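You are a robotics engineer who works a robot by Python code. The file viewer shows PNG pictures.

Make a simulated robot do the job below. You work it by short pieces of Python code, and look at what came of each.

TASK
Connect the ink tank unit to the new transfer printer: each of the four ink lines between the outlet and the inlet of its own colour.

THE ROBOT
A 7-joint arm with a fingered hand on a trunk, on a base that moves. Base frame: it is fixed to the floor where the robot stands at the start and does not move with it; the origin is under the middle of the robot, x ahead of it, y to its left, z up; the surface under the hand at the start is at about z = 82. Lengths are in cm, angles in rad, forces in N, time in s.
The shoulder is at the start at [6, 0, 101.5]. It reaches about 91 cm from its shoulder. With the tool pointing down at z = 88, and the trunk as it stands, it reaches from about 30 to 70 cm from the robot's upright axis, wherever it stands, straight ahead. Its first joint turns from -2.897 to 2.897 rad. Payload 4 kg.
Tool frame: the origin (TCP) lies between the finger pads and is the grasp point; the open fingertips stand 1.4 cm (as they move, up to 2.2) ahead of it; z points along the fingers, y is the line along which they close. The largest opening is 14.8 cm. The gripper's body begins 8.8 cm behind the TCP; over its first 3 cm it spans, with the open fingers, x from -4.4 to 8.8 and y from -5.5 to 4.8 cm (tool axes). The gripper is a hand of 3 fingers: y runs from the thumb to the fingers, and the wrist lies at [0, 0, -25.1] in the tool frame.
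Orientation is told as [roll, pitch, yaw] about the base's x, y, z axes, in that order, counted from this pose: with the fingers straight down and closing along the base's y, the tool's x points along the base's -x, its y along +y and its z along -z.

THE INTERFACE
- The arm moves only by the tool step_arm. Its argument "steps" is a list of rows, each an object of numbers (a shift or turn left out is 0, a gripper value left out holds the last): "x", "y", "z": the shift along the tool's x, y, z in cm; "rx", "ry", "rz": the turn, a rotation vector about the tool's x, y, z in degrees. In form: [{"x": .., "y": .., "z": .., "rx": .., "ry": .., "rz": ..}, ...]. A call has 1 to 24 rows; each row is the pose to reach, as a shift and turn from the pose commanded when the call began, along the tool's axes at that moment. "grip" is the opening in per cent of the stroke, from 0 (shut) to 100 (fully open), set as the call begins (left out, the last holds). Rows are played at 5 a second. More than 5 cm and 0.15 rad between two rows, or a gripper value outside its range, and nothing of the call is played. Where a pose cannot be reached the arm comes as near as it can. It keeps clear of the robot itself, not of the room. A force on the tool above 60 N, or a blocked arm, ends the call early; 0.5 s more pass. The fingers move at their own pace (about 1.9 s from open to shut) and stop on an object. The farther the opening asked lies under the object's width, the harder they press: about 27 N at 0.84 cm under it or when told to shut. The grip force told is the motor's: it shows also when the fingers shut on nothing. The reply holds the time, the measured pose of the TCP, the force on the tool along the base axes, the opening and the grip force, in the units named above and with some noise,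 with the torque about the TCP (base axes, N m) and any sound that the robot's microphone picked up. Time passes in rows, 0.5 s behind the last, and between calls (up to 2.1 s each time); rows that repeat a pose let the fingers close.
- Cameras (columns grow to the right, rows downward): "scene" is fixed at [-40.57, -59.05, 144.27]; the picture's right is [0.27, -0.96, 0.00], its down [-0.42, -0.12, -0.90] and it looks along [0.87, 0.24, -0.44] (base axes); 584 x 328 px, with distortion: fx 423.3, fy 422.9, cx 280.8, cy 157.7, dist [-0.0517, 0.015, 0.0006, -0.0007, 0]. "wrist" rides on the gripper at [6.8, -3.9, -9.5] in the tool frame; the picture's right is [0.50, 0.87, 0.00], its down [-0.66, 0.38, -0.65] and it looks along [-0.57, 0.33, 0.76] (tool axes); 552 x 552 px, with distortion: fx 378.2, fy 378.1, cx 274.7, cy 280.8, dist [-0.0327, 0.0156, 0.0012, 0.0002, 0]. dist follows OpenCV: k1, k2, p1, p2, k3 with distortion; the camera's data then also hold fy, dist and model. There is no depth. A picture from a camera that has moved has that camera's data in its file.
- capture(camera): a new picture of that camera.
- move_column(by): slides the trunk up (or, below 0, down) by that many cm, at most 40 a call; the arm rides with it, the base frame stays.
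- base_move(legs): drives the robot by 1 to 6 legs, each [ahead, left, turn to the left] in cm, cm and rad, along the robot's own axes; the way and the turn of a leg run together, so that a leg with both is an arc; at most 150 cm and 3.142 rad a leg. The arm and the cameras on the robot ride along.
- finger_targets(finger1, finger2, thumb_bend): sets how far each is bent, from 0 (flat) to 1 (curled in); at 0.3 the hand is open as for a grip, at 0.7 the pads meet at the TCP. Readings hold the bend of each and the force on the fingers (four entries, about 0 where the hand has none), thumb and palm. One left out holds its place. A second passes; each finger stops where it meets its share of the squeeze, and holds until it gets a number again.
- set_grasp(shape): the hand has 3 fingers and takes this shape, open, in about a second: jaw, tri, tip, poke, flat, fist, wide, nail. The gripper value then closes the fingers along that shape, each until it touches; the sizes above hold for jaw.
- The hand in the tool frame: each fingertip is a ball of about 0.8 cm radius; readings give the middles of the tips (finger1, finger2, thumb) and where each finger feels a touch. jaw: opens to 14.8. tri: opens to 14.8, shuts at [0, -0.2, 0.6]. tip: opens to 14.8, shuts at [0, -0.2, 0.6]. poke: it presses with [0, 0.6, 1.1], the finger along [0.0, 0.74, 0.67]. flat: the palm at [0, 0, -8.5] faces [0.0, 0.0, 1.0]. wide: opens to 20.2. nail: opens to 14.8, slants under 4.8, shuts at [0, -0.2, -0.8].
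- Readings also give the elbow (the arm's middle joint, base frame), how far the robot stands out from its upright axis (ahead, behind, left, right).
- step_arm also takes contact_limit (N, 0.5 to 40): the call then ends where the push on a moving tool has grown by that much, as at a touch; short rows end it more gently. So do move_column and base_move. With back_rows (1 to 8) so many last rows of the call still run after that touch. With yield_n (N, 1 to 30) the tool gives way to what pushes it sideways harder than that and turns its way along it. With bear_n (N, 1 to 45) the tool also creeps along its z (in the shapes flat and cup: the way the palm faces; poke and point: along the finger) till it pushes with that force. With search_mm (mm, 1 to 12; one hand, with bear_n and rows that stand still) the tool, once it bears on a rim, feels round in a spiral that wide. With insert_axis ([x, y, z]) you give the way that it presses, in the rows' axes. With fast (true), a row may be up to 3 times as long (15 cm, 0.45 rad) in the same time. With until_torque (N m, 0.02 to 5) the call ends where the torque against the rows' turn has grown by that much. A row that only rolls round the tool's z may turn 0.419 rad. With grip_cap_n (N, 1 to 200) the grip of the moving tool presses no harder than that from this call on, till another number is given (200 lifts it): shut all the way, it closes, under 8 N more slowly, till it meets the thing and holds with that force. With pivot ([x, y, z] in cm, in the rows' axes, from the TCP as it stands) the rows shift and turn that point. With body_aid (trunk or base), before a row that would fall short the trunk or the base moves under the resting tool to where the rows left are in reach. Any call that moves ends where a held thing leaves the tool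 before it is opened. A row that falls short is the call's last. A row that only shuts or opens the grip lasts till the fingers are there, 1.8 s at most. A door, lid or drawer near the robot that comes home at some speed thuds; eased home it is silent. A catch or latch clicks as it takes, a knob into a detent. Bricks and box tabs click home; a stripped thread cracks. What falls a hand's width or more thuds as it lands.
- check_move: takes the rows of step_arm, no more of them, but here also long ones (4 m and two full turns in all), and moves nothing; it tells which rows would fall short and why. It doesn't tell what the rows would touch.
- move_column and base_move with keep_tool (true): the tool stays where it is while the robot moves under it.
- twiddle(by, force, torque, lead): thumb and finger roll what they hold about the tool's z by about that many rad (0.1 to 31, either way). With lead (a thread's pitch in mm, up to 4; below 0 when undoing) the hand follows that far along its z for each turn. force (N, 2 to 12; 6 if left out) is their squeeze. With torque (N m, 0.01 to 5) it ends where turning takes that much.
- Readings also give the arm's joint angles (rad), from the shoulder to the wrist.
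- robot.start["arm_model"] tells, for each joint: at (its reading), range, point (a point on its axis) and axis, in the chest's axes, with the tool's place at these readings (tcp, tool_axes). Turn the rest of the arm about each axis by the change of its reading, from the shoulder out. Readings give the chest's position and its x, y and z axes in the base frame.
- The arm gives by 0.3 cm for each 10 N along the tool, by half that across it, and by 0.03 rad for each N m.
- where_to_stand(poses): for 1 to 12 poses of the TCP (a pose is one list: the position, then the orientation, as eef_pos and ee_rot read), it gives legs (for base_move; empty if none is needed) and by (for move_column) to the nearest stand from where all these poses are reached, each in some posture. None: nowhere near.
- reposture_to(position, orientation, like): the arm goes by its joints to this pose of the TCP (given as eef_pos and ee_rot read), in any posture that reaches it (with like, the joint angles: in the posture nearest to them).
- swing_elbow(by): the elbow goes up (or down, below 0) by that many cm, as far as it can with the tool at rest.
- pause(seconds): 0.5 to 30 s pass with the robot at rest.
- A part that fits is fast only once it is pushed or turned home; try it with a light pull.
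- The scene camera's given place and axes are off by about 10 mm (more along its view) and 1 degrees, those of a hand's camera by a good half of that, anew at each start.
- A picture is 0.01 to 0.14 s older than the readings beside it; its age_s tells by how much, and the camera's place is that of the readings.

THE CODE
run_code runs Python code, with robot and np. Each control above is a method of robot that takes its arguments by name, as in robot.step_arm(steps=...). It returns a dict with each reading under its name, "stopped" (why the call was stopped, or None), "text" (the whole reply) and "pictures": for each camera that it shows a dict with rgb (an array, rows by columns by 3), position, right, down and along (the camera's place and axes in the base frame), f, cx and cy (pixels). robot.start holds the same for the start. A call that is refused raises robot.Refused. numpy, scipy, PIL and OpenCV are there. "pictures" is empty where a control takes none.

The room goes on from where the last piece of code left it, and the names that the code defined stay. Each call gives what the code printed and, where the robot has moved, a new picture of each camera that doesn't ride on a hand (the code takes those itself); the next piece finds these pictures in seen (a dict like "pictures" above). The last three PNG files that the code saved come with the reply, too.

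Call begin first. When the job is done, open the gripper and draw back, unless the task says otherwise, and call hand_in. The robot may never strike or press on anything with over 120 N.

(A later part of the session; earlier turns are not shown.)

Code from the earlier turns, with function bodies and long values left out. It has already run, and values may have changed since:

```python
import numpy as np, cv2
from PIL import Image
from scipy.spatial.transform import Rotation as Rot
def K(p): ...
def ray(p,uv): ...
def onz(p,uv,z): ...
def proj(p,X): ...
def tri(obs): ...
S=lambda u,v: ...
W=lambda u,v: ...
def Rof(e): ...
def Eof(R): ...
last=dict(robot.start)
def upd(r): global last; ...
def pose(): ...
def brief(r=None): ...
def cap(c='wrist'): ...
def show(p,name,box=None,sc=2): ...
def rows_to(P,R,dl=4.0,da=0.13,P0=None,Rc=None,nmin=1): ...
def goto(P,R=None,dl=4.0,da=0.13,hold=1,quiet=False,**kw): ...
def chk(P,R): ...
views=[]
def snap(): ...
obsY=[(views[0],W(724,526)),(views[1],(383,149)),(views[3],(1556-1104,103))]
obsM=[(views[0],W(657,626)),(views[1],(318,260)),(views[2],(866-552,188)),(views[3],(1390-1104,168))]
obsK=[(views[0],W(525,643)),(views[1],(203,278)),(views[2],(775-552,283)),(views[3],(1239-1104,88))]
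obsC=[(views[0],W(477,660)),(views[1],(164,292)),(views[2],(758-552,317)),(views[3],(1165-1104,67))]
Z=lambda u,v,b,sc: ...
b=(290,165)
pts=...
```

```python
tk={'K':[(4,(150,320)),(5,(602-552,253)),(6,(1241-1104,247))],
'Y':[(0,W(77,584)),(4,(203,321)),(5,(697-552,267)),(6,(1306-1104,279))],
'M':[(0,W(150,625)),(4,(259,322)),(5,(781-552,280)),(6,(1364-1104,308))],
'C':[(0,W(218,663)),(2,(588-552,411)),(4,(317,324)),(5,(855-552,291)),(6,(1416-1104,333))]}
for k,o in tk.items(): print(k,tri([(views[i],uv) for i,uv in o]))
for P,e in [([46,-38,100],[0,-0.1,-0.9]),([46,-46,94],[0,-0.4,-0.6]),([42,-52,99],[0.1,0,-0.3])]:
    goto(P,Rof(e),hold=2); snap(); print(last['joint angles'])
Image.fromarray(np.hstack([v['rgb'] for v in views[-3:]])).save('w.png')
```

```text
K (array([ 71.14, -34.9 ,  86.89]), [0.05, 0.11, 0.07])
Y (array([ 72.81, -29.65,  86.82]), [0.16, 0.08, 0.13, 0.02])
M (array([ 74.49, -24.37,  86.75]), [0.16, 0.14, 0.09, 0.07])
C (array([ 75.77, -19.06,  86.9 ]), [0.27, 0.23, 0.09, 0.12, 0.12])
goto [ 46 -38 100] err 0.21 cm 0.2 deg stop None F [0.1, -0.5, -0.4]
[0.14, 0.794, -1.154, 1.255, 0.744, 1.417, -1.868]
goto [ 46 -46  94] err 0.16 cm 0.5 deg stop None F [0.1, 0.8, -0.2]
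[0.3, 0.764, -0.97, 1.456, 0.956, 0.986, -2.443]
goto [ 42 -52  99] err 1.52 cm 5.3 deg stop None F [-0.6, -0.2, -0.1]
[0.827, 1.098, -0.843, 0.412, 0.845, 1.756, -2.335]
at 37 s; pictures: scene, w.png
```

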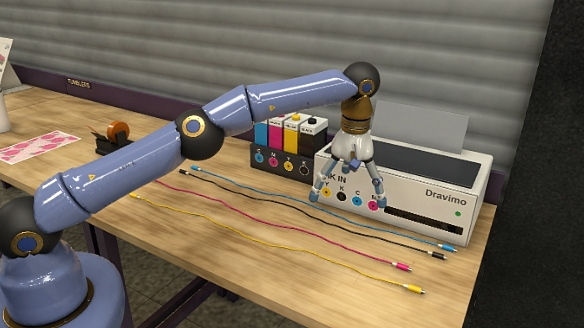

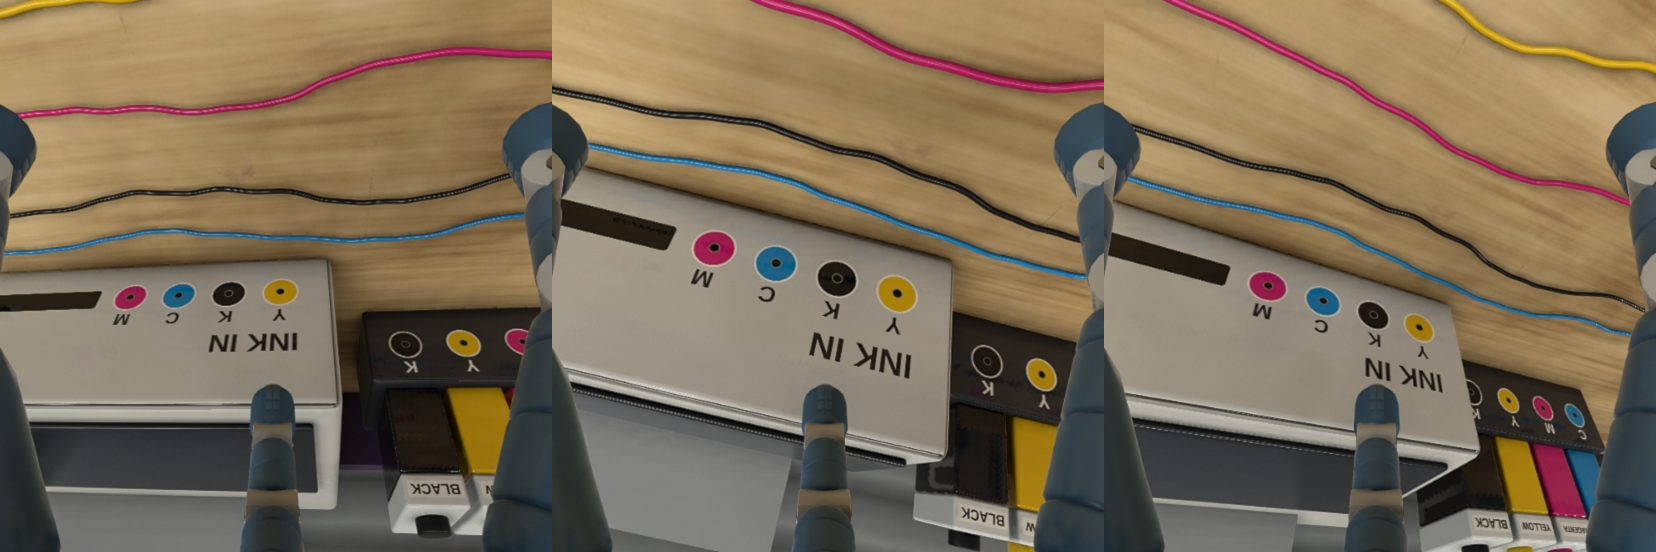

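```python
from scipy.optimize import least_squares
def dot(p,uv,rad=4,black=False):
    g=p['rgb'].astype(float).max(2)
    u,v=uv
    if black:
        # centre of the white outer ring by ellipse fit
        return None
    for it in range(4):
        yy,xx=np.mgrid[int(round(v))-rad-1:int(round(v))+rad+2,int(round(u))-rad-1:int(round(u))+rad+2]
        m=((xx-u)**2+(yy-v)**2)<=rad**2
        a=g[yy,xx]; thr=0.5*(np.percentile(a[m],85)+a[m].min())+10
        w=np.clip(thr-a,0,None)*m
        u,v=(w*xx).sum()/w.sum(),(w*yy).sum()/w.sum()
    return (u,v)
obs={}
for k,o in tk.items(): obs['t'+k]=list(o)
obs['tK']+=[(7,(404,344)),(8,(987-552,361))]
obs['tY']+=[(7,(463,343)),(8,(1042-552,374)),(9,(1508-1104,400))]
obs['tM']+=[(9,(1543-1104,408))]
obs['tC']+=[(9,(1575-1104,415))]
obs['pY']=[(7,(280,292)),(8,(897-552,293)),(9,(1419-1104,327))]
obs['pK']=[(7,(228,293)),(8,(837-552,278)),(9,(1373-1104,314))]
obs['pC']=[(7,(178,295)),(8,(776-552,263)),(9,(1323-1104,300))]
obs['pM']=[(7,(130,297)),(8,(714-552,247)),(9,(1268-1104,285))]
for k in obs:
    if k[1]!='K': obs[k]=[(i,dot(views[i],uv,5)) for i,uv in obs[k]]
for k,o in zip('YMKC',[obsY,obsM,obsK,obsC]):
    obs['c'+k]=[([i for i,v in enumerate(views) if v is p_][0],uv) for p_,uv in o]
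# nominal mount
def mount(p): 
    Rc=np.stack([p['right'],p['down'],p['along']],1)
    return p['R'].T@(p['position']-p['P']),p['R'].T@Rc
for v in views: print(mount(v)[0],mount(v)[1].ravel())
def corr(p,x):
    Rc=np.stack([p['right'],p['down'],p['along']],1)
    q=dict(p); Rn=Rc@Rot.from_rotvec(x[3:6]).as_matrix()
    q['position']=p['position']+Rc@x[:3]; q['right'],q['down'],q['along']=Rn.T
    return q
def BA(obs):
    keys=list(obs); X0=np.array([tri([(views[i],uv) for i,uv in obs[k]])[0] for k in keys])
    def res(x):
        vs={}
        out=[]
        for j,k in enumerate(keys):
            for i,uv in obs[k]:
                if i not in vs: vs[i]=corr(views[i],x)
                out.append((proj(vs[i],x[6+3*j:9+3*j])[0]-uv)*(0.5 if k[0]=='c' else 1))
        return np.r_[np.concatenate(out),x[:3]/0.5*0.7,x[3:6]/0.01*0.7]
    s=least_squares(res,np.r_[np.zeros(6),X0.ravel()],loss='soft_l1')
    print('rms',np.sqrt(np.mean(s.fun**2)),'before',np.sqrt(np.mean(res(np.r_[np.zeros(6),X0.ravel()])**2)))
    return s.x[:6],dict(zip(keys,s.x[6:].reshape(-1,3)))
cx,pts=BA(obs); print(cx[:3],np.degrees(cx[3:]))
for k,v in pts.items(): print(k,v)
```

```text
[ 6.76 -3.76 -9.52] [ 0.5  -0.65 -0.57  0.87  0.38  0.33  0.   -0.66  0.75]
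[ 6.86 -4.03 -9.47] [ 0.5  -0.65 -0.57  0.87  0.38  0.33  0.   -0.66  0.75]
[ 6.64 -3.84 -9.47] [ 0.5  -0.66 -0.56  0.87  0.38  0.33 -0.   -0.65  0.76]
[ 6.69 -3.74 -9.56] [ 0.5  -0.66 -0.57  0.87  0.38  0.33 -0.   -0.65  0.76]
[ 6.84 -3.81 -9.52] [ 0.5  -0.65 -0.57  0.87  0.38  0.33  0.   -0.66  0.76]
[ 6.77 -4.04 -9.63] [ 0.5  -0.65 -0.57  0.87  0.38  0.33 -0.   -0.65  0.76]
[ 6.79 -3.75 -9.54] [ 0.5  -0.66 -0.57  0.87  0.38  0.33  0.   -0.65  0.76]
[ 6.81 -3.8  -9.54] [ 0.5  -0.66 -0.57  0.87  0.38  0.33 -0.   -0.65  0.76]
[ 6.66 -3.94 -9.76] [ 0.5  -0.66 -0.57  0.87  0.38  0.33 -0.   -0.65  0.76]
[ 6.74 -3.88 -9.35] [ 0.5  -0.66 -0.57  0.87  0.38  0.33 -0.   -0.65  0.76]
rms 0.44295780087372116 before 0.6087180681730491
[ 0.12 -0.22  0.11] [0.13 0.05 0.07]
tK [ 71.06 -34.81  86.57]
tY [ 72.64 -29.52  86.52]
tM [ 74.24 -24.25  86.47]
tC [ 75.7  -18.97  86.5 ]
pY [ 60.22 -43.66  86.4 ]
pK [ 58.94 -48.01  86.43]
pC [ 57.7  -52.34  86.45]
pM [ 56.45 -56.68  86.45]
cY [48.39  8.11 82.87]
cM [58.89  9.77 82.84]
cK [65.73  1.82 82.9 ]
cC [69.27 -0.64 82.89]
at 37 s; pictures: none, as the robot has not moved
```

```python
CX=cx.copy()
goto([35,-30,108],Rof([0,0,0]),hold=2)
ims=[];wims=[]
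for f,t in [(0.62,0.7),(0.62,0.8),(0.62,0.9),(0.62,1.0)]:
    r=upd(robot.finger_targets(finger1=f,finger2=f,thumb_bend=t)); 
    r=upd(robot.pause(seconds=0.5)); print(f,t,r['opening'],r['bend'],r['fingertips'],r['finger forces'])
    s=cap('scene'); c=proj(s,pose()[0])[0].astype(int)
    ims.append(s['rgb'][c[1]-70:c[1]+20,c[0]-45:c[0]+45]); wims.append(cap())
Image.fromarray(np.hstack(ims)).resize((360*5,90*5),Image.BICUBIC).save('s.png')
Image.fromarray(np.vstack([np.hstack([w['rgb'] for w in wims[:2]]),np.hstack([w['rgb'] for w in wims[2:]])])).save('w.png')
```

```text
goto [ 35 -30 108] err 0.30 cm 0.4 deg stop None F [0.0, -0.1, 0.2]
0.62 0.7 1.29 [0.62, 0.62, 0.7] [[1.99, 1.19, 0.61], [-1.99, 1.17, 0.58], [-0.07, -0.8, 0.58]] [0.0, 0.0, 0.0, 0.1, 0.0, 0.1]
0.62 0.8 1.3 [0.62, 0.62, 0.83] [[1.99, 1.19, 0.61], [-1.99, 1.17, 0.58], [-0.05, 1.25, -1.34]] [0.0, 0.0, 0.0, 0.0, 0.1, 0.0]
0.62 0.9 1.98 [0.62, 0.62, 0.91] [[1.99, 1.19, 0.61], [-1.99, 1.17, 0.58], [0.02, 2.11, -2.13]] [0.1, 0.1, 0.0, 0.0, 0.1, 0.0]
0.62 1.0 3.67 [0.62, 0.62, 1.0] [[1.99, 1.19, 0.61], [-1.99, 1.17, 0.58], [-0.01, 2.79, -3.82]] [0.0, 0.0, 0.0, 0.1, 0.0, 0.0]
at 46 s; pictures: scene, s.png, w.png
```

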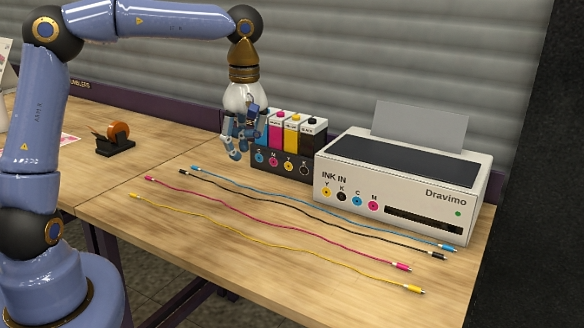

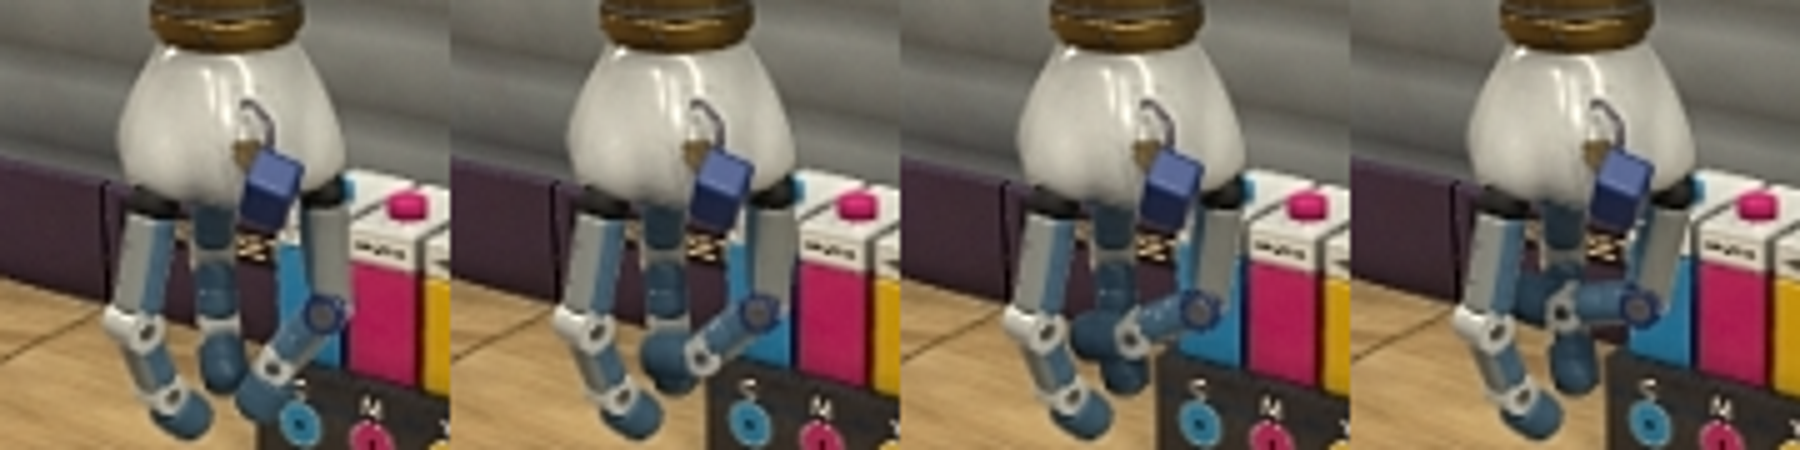

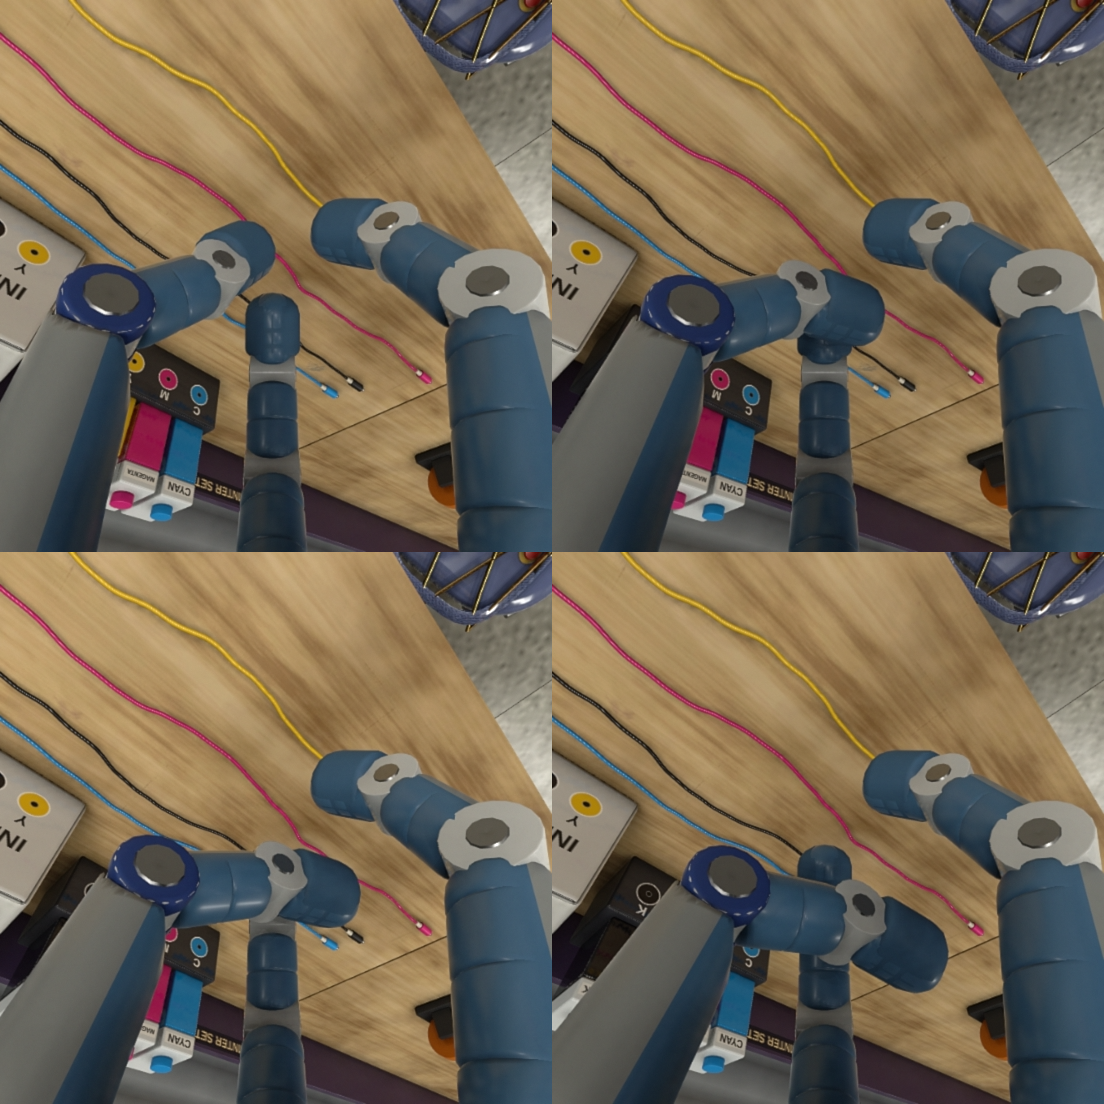

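```python
ang=np.radians(-16.2); NN=np.array([np.cos(ang),np.sin(ang),0]); UU=np.array([-np.sin(ang),np.cos(ang),0]); ZZ=np.array([0,0,1.])
un=lambda X:np.array([X@UU,X@NN,X[2]])
xyz=lambda u,n,z:u*UU+n*NN+z*ZZ
Ft=np.array([np.cos(np.pi/6),0.5,0]); At=np.cross(ZZ,Ft)
def Rgrasp(d,th):
    d=np.array(d,float); d[2]=0; d/=np.linalg.norm(d); th=np.radians(th)
    z=d*np.sin(th)-ZZ*np.cos(th); f=d*np.cos(th)+ZZ*np.sin(th)
    return np.stack([f,np.cross(z,f),z],1)@np.stack([Ft,At,ZZ],1).T
def cmask(im,c):
    h=cv2.cvtColor(im,cv2.COLOR_RGB2HSV).astype(int); H,Sa,V=h[...,0],h[...,1],h[...,2]
    if c=='Y': return (H>=19)&(H<=32)&(Sa>175)&(V>70)
    if c=='M': return (H>=155)&(H<=178)&(Sa>130)&(V>50)
    if c=='C': return (H>=92)&(H<=108)&(Sa>150)&(V>105)
    if c=='K': return (V<62)
LB,RB,LN,RN=2.6,0.6,0.85,0.25
def circ(c,d,r,n=24):
    a=np.cross(d,ZZ); a/=np.linalg.norm(a); b=np.cross(a,d); t=np.linspace(0,2*np.pi,n,endpoint=False)
    return c+r*(np.outer(np.cos(t),a)+np.outer(np.sin(t),b))
def hull(p,c,d,L=None,R=None):
    L=L or LB; R=R or RB
    q=proj(p,np.vstack([circ(c-d*L/2,d,R),circ(c+d*L/2,d,R)]))
    from scipy.spatial import ConvexHull
    h=ConvexHull(q); return q[h.vertices],h.equations
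def contour(p,col,c0,up=4):
    uv=proj(p,c0)[0]; dist=np.linalg.norm(c0-p['position']); rp=RB*p['f']/dist
    w=int(rp*5+6); x0,y0=max(0,int(uv[0])-w),max(0,int(uv[1])-w)
    im=cv2.resize(p['rgb'][y0:y0+2*w,x0:x0+2*w],None,fx=up,fy=up,interpolation=cv2.INTER_CUBIC)
    m=cmask(im,col).astype(np.uint8)
    m=cv2.morphologyEx(m,cv2.MORPH_CLOSE,np.ones((5,5),np.uint8))
    k=int(rp*up*0.5)|1
    m=cv2.morphologyEx(m,cv2.MORPH_OPEN,cv2.getStructuringElement(cv2.MORPH_ELLIPSE,(k,k)))
    cs,_=cv2.findContours(m,cv2.RETR_EXTERNAL,cv2.CHAIN_APPROX_NONE)
    t=((uv[0]-x0+.5)*up,(uv[1]-y0+.5)*up)
    cc=max(cs,key=lambda c:cv2.pointPolygonTest(c,t,True))
    return (cc.reshape(-1,2)[::3]+.5)/up-.5+[x0,y0]
def fit_table(ps,col,c0,al0,z=None,size=False):
    cons=[contour(p,col,c0) for p in ps]
    def un_(x): return np.array([x[0],x[1],x[2] if z is None else z]),np.array([np.cos(x[3]),np.sin(x[3]),0])
    def res(x):
        c,d=un_(x); o=[]
        for p,cn in zip(ps,cons):
            _,eq=hull(p,c,d,*(x[4:6] if size else (None,None))); o.append((cn@eq[:,:2].T+eq[:,2]).max(1))
        return np.concatenate(o)
    s=least_squares(res,np.r_[c0,al0,LB,RB],loss='soft_l1',f_scale=0.5,diff_step=None,x_scale=1.0)
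    c,d=un_(s.x); print(col,c,'un',un(c),'az %.1f'%np.degrees(s.x[3]),'rms %.2f'%np.sqrt(np.mean(s.fun**2)),s.x[4:] if size else '')
    return c,d
V=[corr(v,CX) for v in views]
plug={}
for col,vi in [('Y',[1,3]),('M',[1,2,3]),('K',[1,2,3]),('C',[1,2,3])]:
    plug[col]=fit_table([V[i] for i in vi],col,pts['c'+col]+1.8*UU,np.radians(74),size=True)
c,d=plug['Y']
print(chk(c+[0,0,8],Rgrasp(d,40)))
```

```text
Y [48.81  9.84 82.86] un [23.07 44.13 82.86] az 77.4 rms 1.29 [2.17 0.62]
M [59.36 11.56 82.76] un [27.67 53.78 82.76] az 74.5 rms 1.34 [2.34 0.61]
K [66.33  3.55 82.7 ] un [21.91 62.71 82.7 ] az 74.1 rms 1.50 [2.39 0.62]
C [69.71  1.08 83.05] un [20.49 66.64 83.05] az 74.8 rms 0.75 [2.28 0.53]
every row is in reach
fingertips at the last pose, as now bent (base frame): [[49.3, 12.0, 91.7], [50.6, 9.0, 89.5], [50.8, 8.0, 94.5]]
at 46 s; pictures: scene
```

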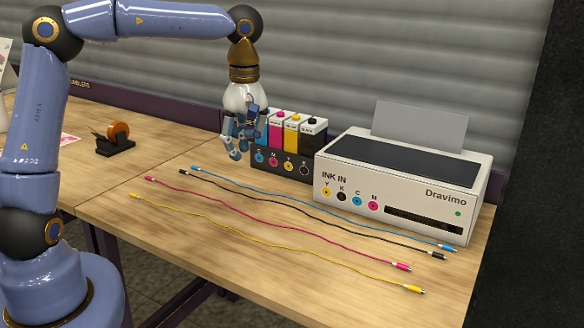

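```python
upd(robot.finger_targets(thumb_bend=0.6,finger1=0.6,finger2=0.6))
upd(robot.finger_targets(finger1=1.0)); upd(robot.pause(seconds=0.5)); print(last['bend'],last['fingertips'])
def pinch_t():
    t=np.array(last['fingertips']); return (t[1]+t[2])/2
CP=-0.5*1.6*Ft+np.array([0,0,0.6])   # pinch centre in the tool frame when closed on a plug
def gop(C,R,**kw): return goto(np.array(C)-R@CP,R,**kw)
def pinch_w():
    P,R=pose(); return P+R@CP
c,d=plug['Y']; Rg=Rgrasp(d,40)
gop(c+[0,0,14],Rg)
gop(c-0.5*d+[0,0,4],Rg,hold=3); print(last['joint angles'],last['elbow'],last['fingertips'])
p=snap(); show(p,'w.png')
```

```text
[0.96, 0.6, 0.39] [[-1.9, -1.08, -3.79], [-2.35, 1.38, 0.6], [0.06, -2.15, 0.21]]
goto [48.86 10.07 97.84] err 0.39 cm 0.3 deg stop None F [0.2, 0.1, -0.3]
goto [48.75  9.58 87.84] err 0.03 cm 0.4 deg stop None F [0.2, 0.7, -0.3]
[-0.637, 0.667, -0.995, 2.066, 1.358, 1.325, -1.412] [25.61, 10.73, 126.62] [[-1.77, -1.01, -4.55], [-2.35, 1.38, 0.6], [-0.02, -1.9, -0.1]]
at 53 s; pictures: scene, w.png
```

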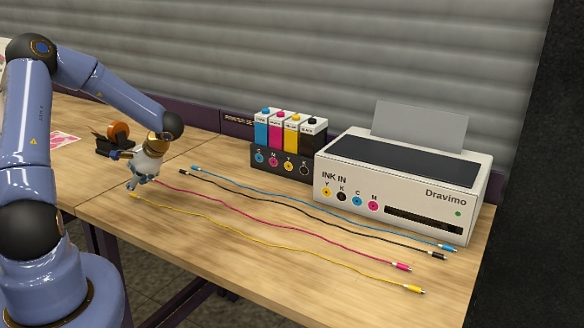

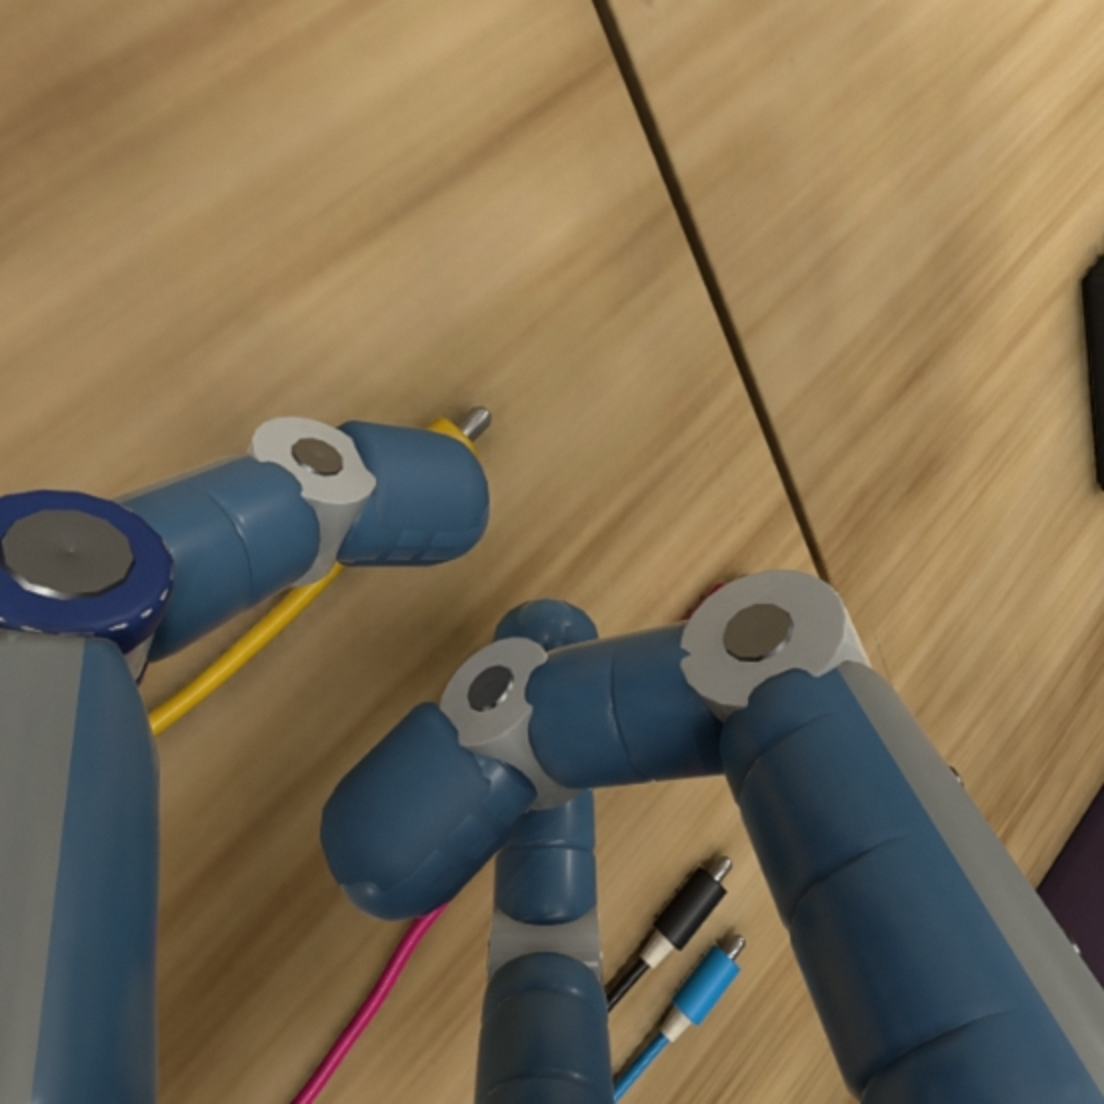

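```python
def fing(**kw):
    r=upd(robot.finger_targets(**kw)); print(kw,'->',r['bend'],r['fingertips'],r['finger forces'],'gf',r['gripper_force'],'F',r['ft_force'],r['stopped']); return r
fing(thumb_bend=0.6); fing(thumb_bend=0.62,finger2=0.62); fing(thumb_bend=0.66,finger2=0.66); fing(thumb_bend=0.62,finger2=0.62)
upd(robot.pause(seconds=0.5)); print(last['text'])
p=snap(); show(p,'w.png')
```

```text
{'thumb_bend': 0.6} -> [1.0, 0.6, 0.61] [[-1.77, -1.01, -4.55], [-2.35, 1.38, 0.6], [-0.02, -1.9, -0.1]] [0.0, 0.0, 0.0, 0.0, 0.0, 0.0] gf 0.0 F [-0.2, -0.4, 0.0] None
{'thumb_bend': 0.62, 'finger2': 0.62} -> [1.0, 0.62, 0.63] [[-1.77, -1.01, -4.55], [-2.02, 1.21, 0.59], [-0.02, -1.63, -0.17]] [0.1, 0.1, 0.0, 0.0, 0.1, 0.0] gf 0.0 F [0.6, 0.2, -1.0] None
{'thumb_bend': 0.66, 'finger2': 0.66} -> [1.0, 0.66, 0.67] [[-1.77, -1.01, -4.55], [-1.35, 0.81, 0.61], [0.02, -0.9, -0.07]] [0.1, 0.0, 0.1, 0.0, 0.0, 0.0] gf 0.0 F [0.1, 0.2, -0.2] None
{'thumb_bend': 0.62, 'finger2': 0.62} -> [1.0, 0.62, 0.63] [[-1.77, -1.01, -4.55], [-2.0, 1.16, 0.64], [0.02, -1.54, -0.01]] [0.0, 0.0, 0.0, 0.0, 0.0, 0.1] gf 0.0 F [0.0, -0.3, 0.9] None
time_s: 57.0
eef_pos: [48.77, 9.55, 87.84]
ee_rot: [0.403, 0.591, -1.144]
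ft_force: [-0.8, 0.1, 1.0]
mean force: [0.4, 0.1, -0.2]
torque: [0.01, 0.03, 0.0]
opening: 3.34
gripper_force: 0.1
shape: fingers
bend: [1.0, 0.62, 0.63]
finger forces: [0.1, 0.1, 0.0, 0.0, 0.0, 0.0]
fingertips: [[-1.77, -1.01, -4.55], [-2.0, 1.16, 0.64], [0.02, -1.54, -0.01]]
joint angles: [-0.639, 0.665, -0.995, 2.066, 1.356, 1.325, -1.412]
elbow: [25.63, 10.55, 126.58]
trunk travel left (down, up): [-45.0, 14.0]
robot x, y, heading: [0.01, 0.41, 0.0]
stands out: [53.8, 28.5, 31.8, 26.1]
chest position: [-0.07, -0.02, 101.53]
chest axes: [[1.0, 0.0, -0.0001], [0.0, 1.0, -0.0001], [0.0001, 0.0001, 1.0]]
at 57 s; pictures: scene, w.png
```

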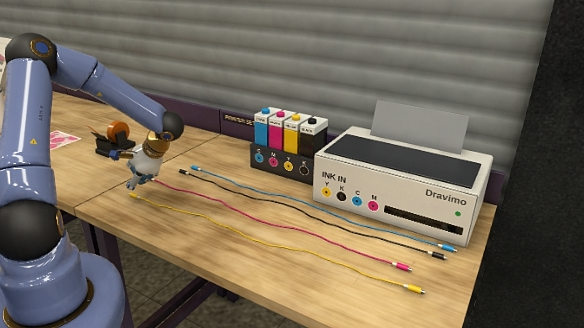

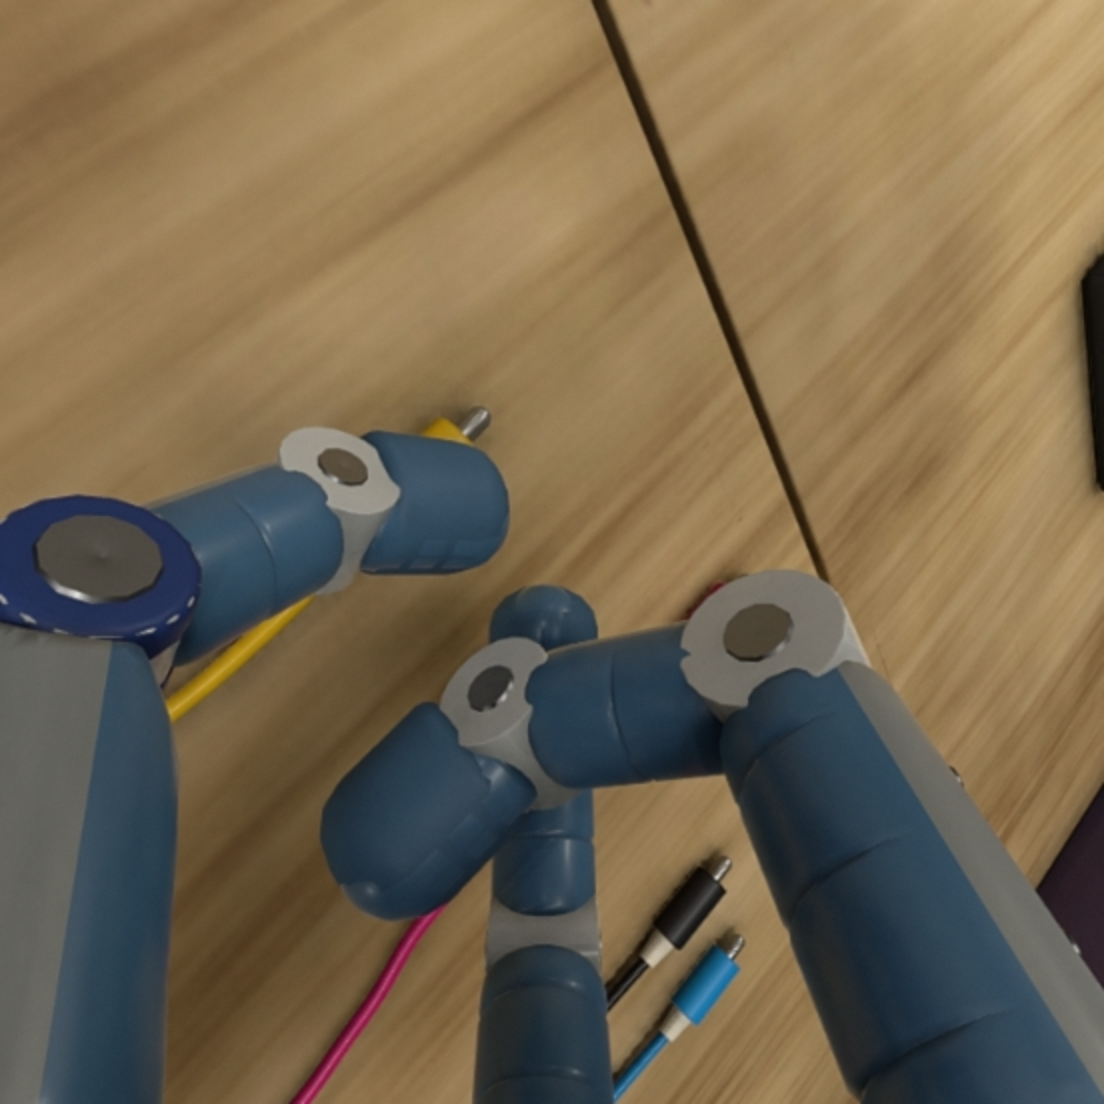

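```python
gop(c-0.5*d+[0,0,13],Rg)
upd(robot.set_grasp(shape='tip')); print(last['fingertips'])
upd(robot.step_arm(steps=[{}]*3,grip=25)); print(last['bend'],last['fingertips'])
fing(finger1=1.0); upd(robot.pause(seconds=1)); print(last['bend'],last['fingertips'])
fing(thumb_bend=0.62,finger2=0.62); fing(thumb_bend=0.66,finger2=0.66); fing(thumb_bend=0.72,finger2=0.72); print(last['text']); fing(thumb_bend=0.62,finger2=0.62)
upd(robot.pause(seconds=1)); print(last['bend'],last['fingertips'])
p=snap(); show(p,'w.png')
```

```text
goto [48.75  9.58 96.84] err 0.19 cm 0.3 deg stop None F [-0.3, 0.4, -0.5]
[[6.66, 3.74, 0.84], [-7.09, 4.11, 0.66], [0.03, -8.11, 0.54]]
[0.61, 0.61, 0.6] [[2.2, 1.25, 0.44], [-2.24, 1.19, 0.53], [-0.04, -2.58, 0.59]]
{'finger1': 1.0} -> [0.9, 0.6, 0.6] [[-1.73, -0.95, -2.68], [-2.28, 1.29, 0.43], [-0.04, -2.58, 0.59]] [0.1, 0.0, 0.0, 0.0, 0.0, 0.0] gf 0.0 F [0.3, -0.5, 0.4] None
[1.0, 0.6, 0.36] [[-1.8, -1.12, -4.64], [-2.28, 1.29, 0.43], [-0.01, -2.73, 0.63]]
{'thumb_bend': 0.62, 'finger2': 0.62} -> [1.0, 0.62, 0.63] [[-1.8, -1.12, -4.64], [-1.96, 1.22, 0.56], [-0.07, -1.6, -0.04]] [0.0, 0.0, 0.0, 0.0, 0.0, 0.0] gf 0.1 F [0.0, -0.1, 0.0] None
{'thumb_bend': 0.66, 'finger2': 0.66} -> [1.0, 0.66, 0.67] [[-1.8, -1.12, -4.64], [-1.33, 0.79, 0.6], [0.06, -0.78, -0.1]] [0.0, 0.1, 0.1, 0.0, 0.0, 0.0] gf 0.0 F [0.1, 0.5, -0.2] None
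{'thumb_bend': 0.72, 'finger2': 0.72} -> [1.0, 0.69, 0.72] [[-1.8, -1.12, -4.64], [-0.87, 0.67, 0.59], [-0.02, -0.18, 0.01]] [0.0, 0.1, 0.0, 0.0, 0.0, 0.1] gf 0.0 F [-0.3, -0.1, -0.7] None
time_s: 66.8
eef_pos: [48.63, 9.49, 96.92]
ee_rot: [0.403, 0.591, -1.144]
ft_force: [-0.3, -0.1, -0.7]
mean force: [-0.2, 0.4, 0.09]
torque: [0.01, -0.02, 0.01]
opening: 3.45
gripper_force: 0.0
shape: fingers
bend: [1.0, 0.69, 0.72]
finger forces: [0.0, 0.1, 0.0, 0.0, 0.0, 0.1]
fingertips: [[-1.8, -1.12, -4.64], [-0.87, 0.67, 0.59], [-0.02, -0.18, 0.01]]
joint angles: [-0.759, 0.468, -1.131, 1.986, 1.162, 1.367, -1.176]
elbow: [20.21, 8.98, 130.94]
trunk travel left (down, up): [-45.0, 14.0]
robot x, y, heading: [0.01, 0.41, 0.0]
stands out: [53.0, 28.5, 31.8, 26.1]
chest position: [-0.07, -0.02, 101.55]
chest axes: [[1.0, 0.0, -0.0001], [0.0, 1.0, -0.0001], [0.0001, 0.0001, 1.0]]
{'thumb_bend': 0.62, 'finger2': 0.62} -> [1.0, 0.62, 0.63] [[-1.8, -1.12, -4.64], [-1.98, 1.1, 0.56], [-0.01, -1.53, -0.11]] [0.1, 0.1, 0.0, 0.0, 0.0, 0.0] gf 0.0 F [0.6, 0.1, 0.3] None
[1.0, 0.62, 0.63] [[-1.8, -1.12, -4.64], [-1.98, 1.1, 0.56], [-0.01, -1.53, -0.11]]
at 69 s; pictures: scene, w.png
```

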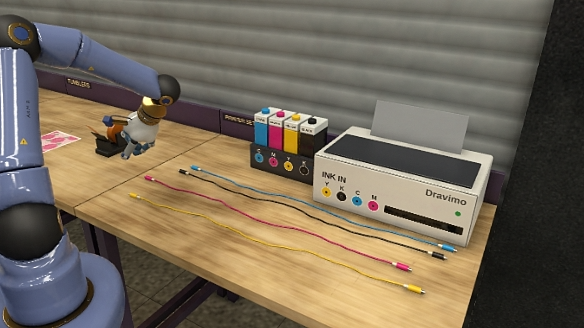

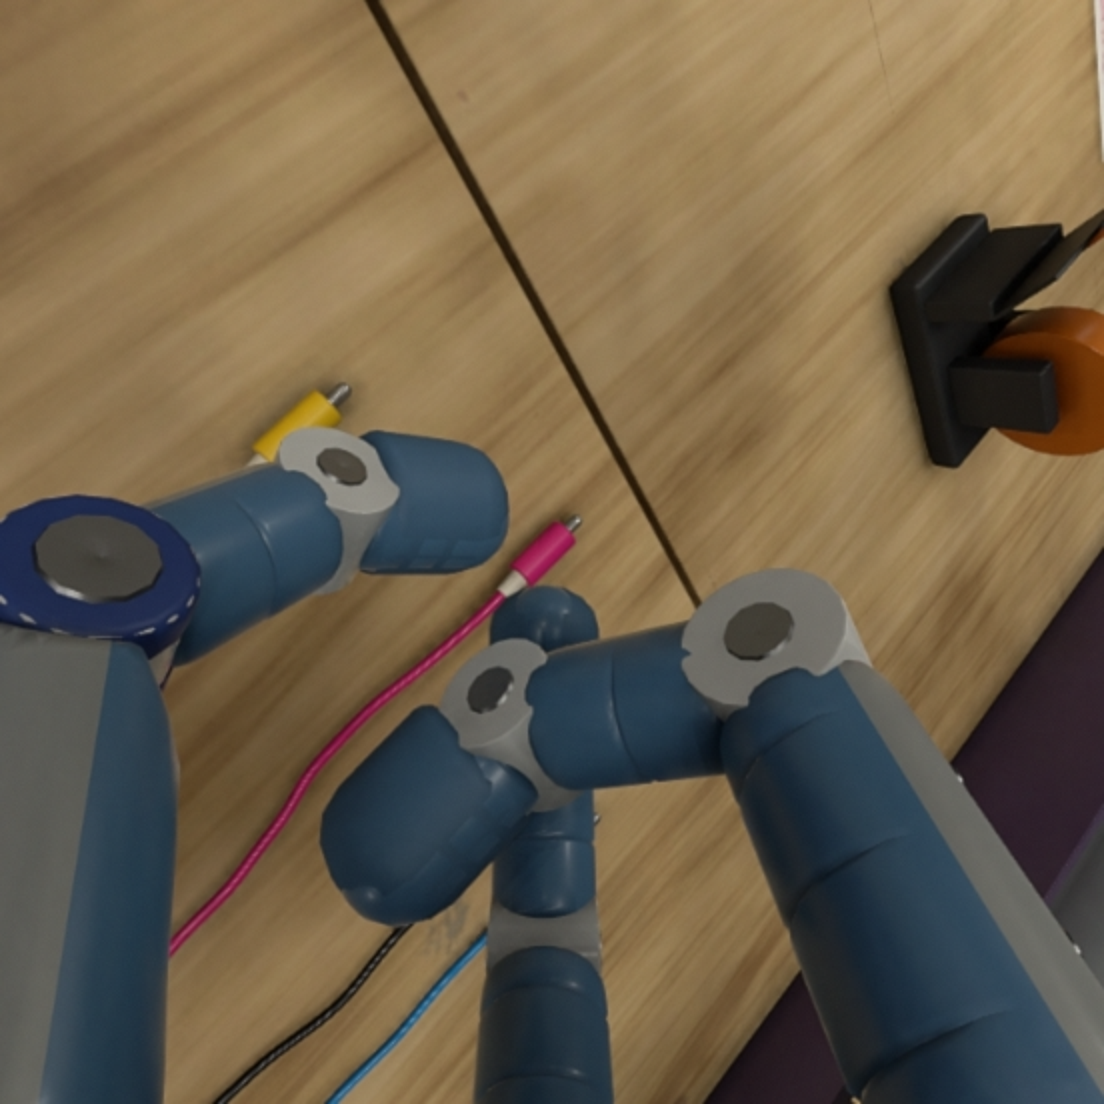

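```python
upd(robot.set_grasp(shape='tip')); upd(robot.step_arm(steps=[{}]*3,grip=25))
fing(finger1=0.615,finger2=0.615,thumb_bend=1.0); upd(robot.pause(seconds=1)); print(last['bend'],last['fingertips'])
Ft=np.array([0,1.,0]); At=np.cross(ZZ,Ft)
CP=np.array([0,0.8,0.6])
Rg=Rgrasp(d,25); print(Eof(Rg)); print(chk(c+[0,0,10],Rg))
gop(c-0.5*d+[0,0,12],Rg,hold=2); print(last['joint angles'],last['elbow'],last['fingertips'])
p=snap(); show(p,'w0.png')
gop(c-0.5*d+[0,0,3],Rg,hold=3); print(last['joint angles'],last['elbow'],last['fingertips'])
p=snap(); show(p,'w.png')
```

```text
{'finger1': 0.615, 'finger2': 0.615, 'thumb_bend': 1.0} -> [0.61, 0.61, 1.0] [[2.21, 1.29, 0.61], [-2.16, 1.26, 0.56], [-0.01, 2.74, -3.72]] [0.1, 0.1, 0.0, 0.0, 0.1, 0.0] gf 0.0 F [-1.1, 0.2, -0.3] None
[0.61, 0.61, 1.0] [[2.21, 1.29, 0.61], [-2.16, 1.26, 0.56], [-0.02, 2.83, -3.99]]
[ 0.44  0.   -0.22]
every row is in reach
fingertips at the last pose, as now bent (base frame): [[47.0, 11.7, 92.9], [51.3, 10.7, 93.0], [49.1, 10.7, 97.7]]
goto [48.49  8.4  95.07] err 0.09 cm 0.3 deg stop None F [0.0, 0.6, 0.2]
[-0.829, 0.431, -1.079, 1.932, 0.897, 1.185, -1.998] [18.84, 9.18, 131.38] [[2.21, 1.29, 0.61], [-2.16, 1.26, 0.56], [0.08, 2.78, -3.94]]
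goto [48.49  8.4  86.07] err 0.20 cm 0.1 deg stop None F [0.2, 0.0, -0.7]
[-0.709, 0.597, -0.941, 2.04, 1.121, 1.063, -2.241] [23.61, 10.86, 128.15] [[2.21, 1.29, 0.61], [-2.16, 1.26, 0.56], [0.08, 2.78, -3.94]]
at 79 s; pictures: scene, w0.png, w.png
```

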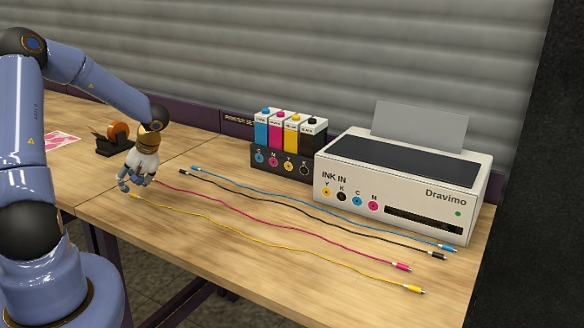

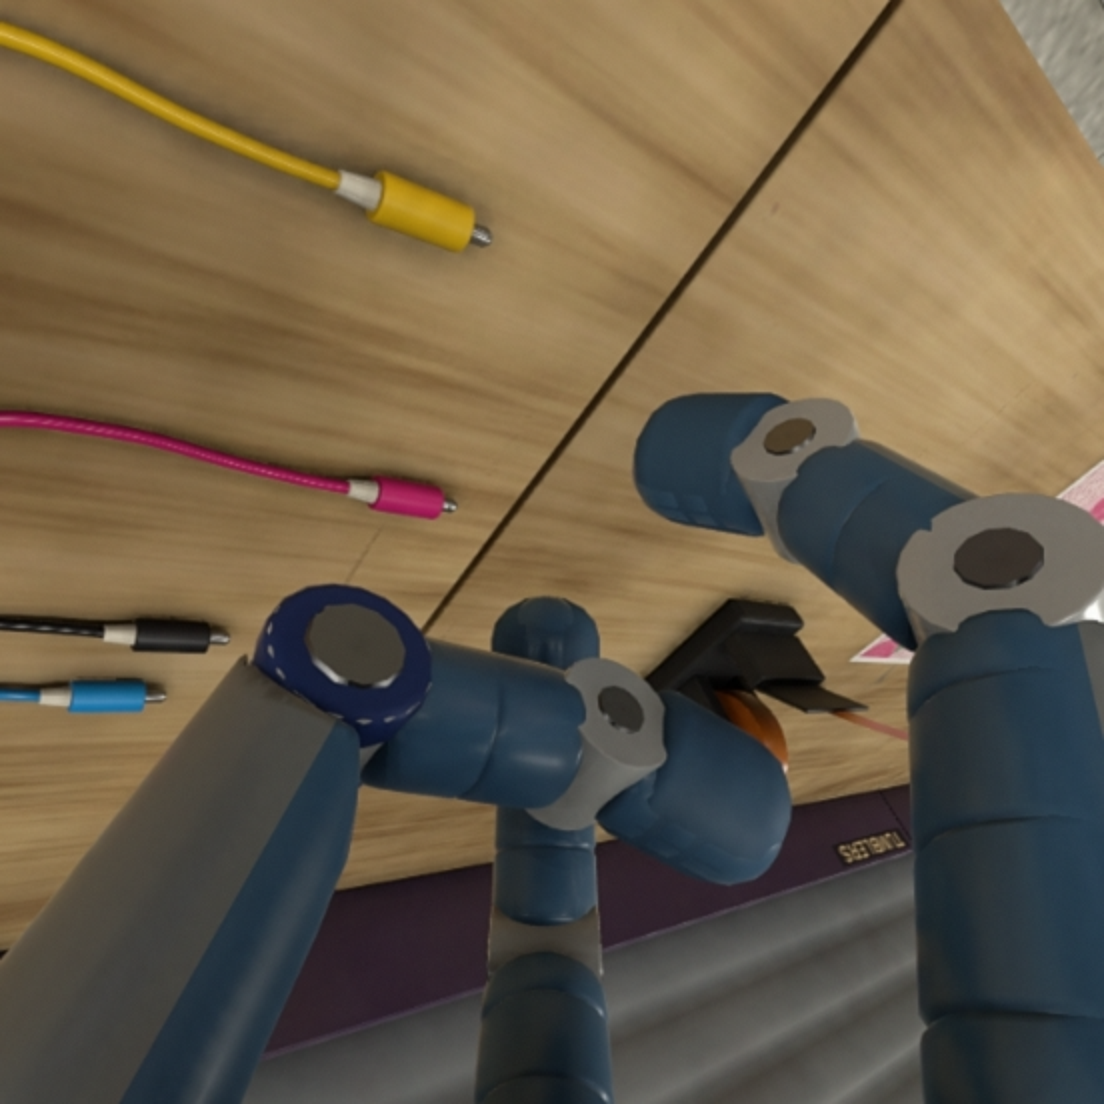

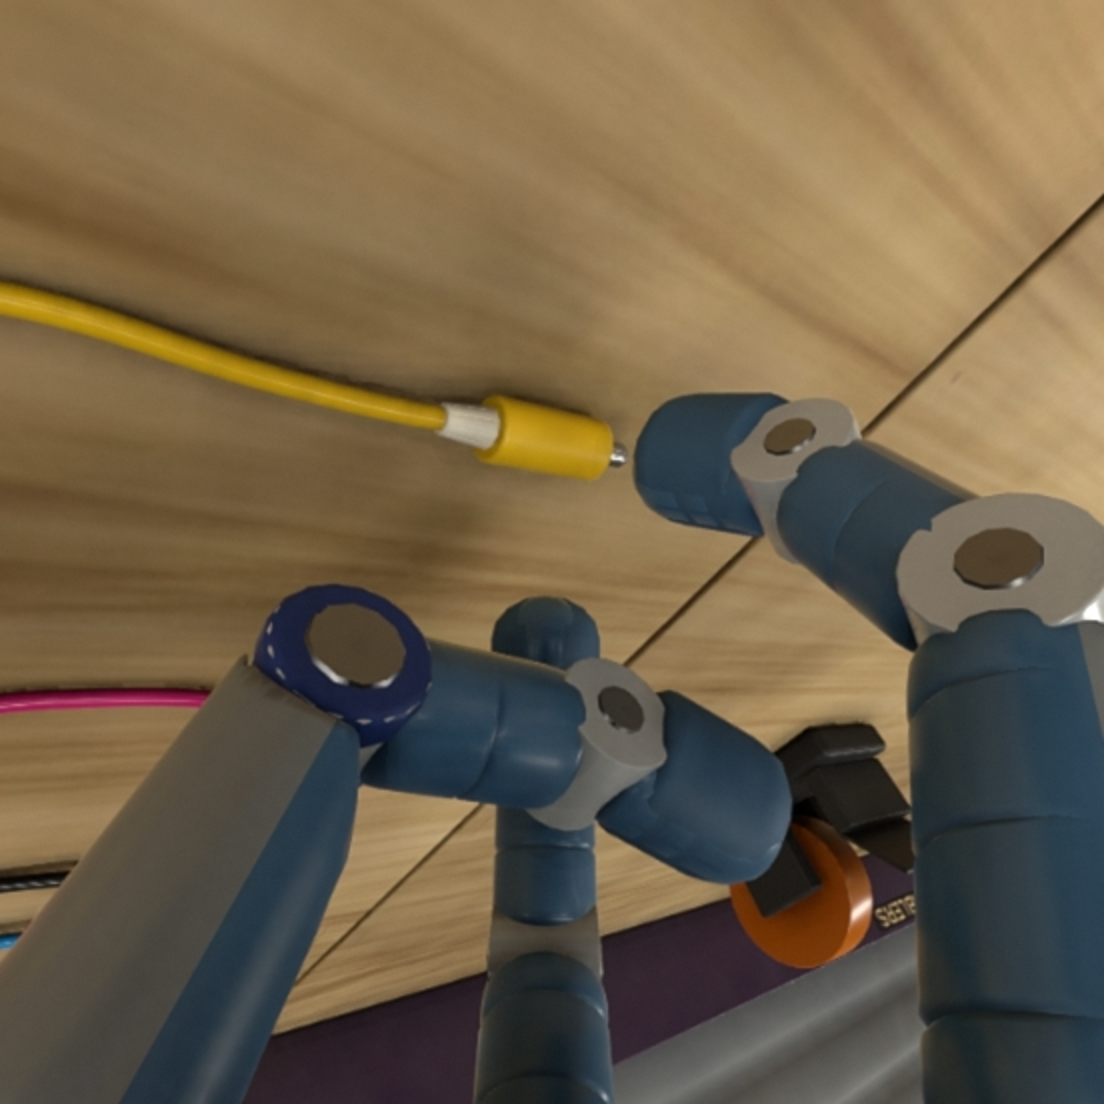

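```python
# settled tool pose from the camera's own data
Rm=np.array([[0.5,-0.66,-0.57],[0.866,0.38,0.33],[0,-0.655,0.756]]); 
Ms=[mount(v) for v in views[-6:]]; print(np.round(np.array([m[0] for m in Ms]),3)); Rm=Rot.from_matrix([m[1] for m in Ms]).mean().as_matrix(); print(np.round(Rm,4).tolist())
def overlay(q,name,c=None,d=None,box=None,sc=5,extra=(),tips=True,ret=False):
    if box is None: box=(0,0,552,552)
    im=cv2.resize(q['rgb'][box[1]:box[3],box[0]:box[2]],None,fx=sc,fy=sc,interpolation=cv2.INTER_CUBIC)
    T=lambda uv:np.round(((np.array(uv)-box[:2]+.5)*sc-.5)).astype(np.int32)
    if c is not None:
        cv2.polylines(im,[T(hull(q,c,d)[0])],True,(0,255,0),1,cv2.LINE_AA)
        cv2.polylines(im,[T(proj(q,circ(c-d*LB/2,d,RB)))],True,(0,255,0),1,cv2.LINE_AA)
        cc=c+d*(LB/2+LN-RN); cv2.circle(im,tuple(int(v) for v in T(proj(q,cc)[0])),int(RN*q['f']/((cc-q['position'])@q['along'])*sc),(0,255,0),1,cv2.LINE_AA)
    if tips:
        for t in q['tips'][:2]:
            X=q['P']+q['R']@t; cv2.circle(im,tuple(int(v) for v in T(proj(q,X)[0])),int(0.8*q['f']/((X-q['position'])@q['along'])*sc),(255,0,0),1,cv2.LINE_AA)
    for X in extra: cv2.drawMarker(im,tuple(int(v) for v in T(proj(q,X)[0])),(255,255,255),cv2.MARKER_CROSS,14,1)
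    if ret: return im
    Image.fromarray(im).save(name)
V=[corr(v,CX) for v in views]
c,d=fit_table([V[-2],V[-1],V[1],V[3]],'Y',c,np.radians(77),size=True)
LB=2.4
overlay(V[-1],'w.png',c,d,(200,170,400,370),6)
overlay(V[-2],'w0.png',c,d,(150,60,270,150),8)
```

```text
[[ 6.74 -3.88 -9.35]
 [ 6.84 -3.73 -9.55]
 [ 6.84 -3.75 -9.54]
 [ 6.91 -3.78 -9.47]
 [ 6.75 -3.97 -9.58]
 [ 6.88 -3.72 -9.24]]
[[0.4991, -0.6557, -0.5666], [0.8665, 0.3772, 0.3269], [-0.0006, -0.6541, 0.7564]]
Y [48.8  10.08 82.54] un [23.29 44.05 82.54] az 77.8 rms 2.08 [2.23 0.65]
at 79 s; pictures: w.png, w0.png
```

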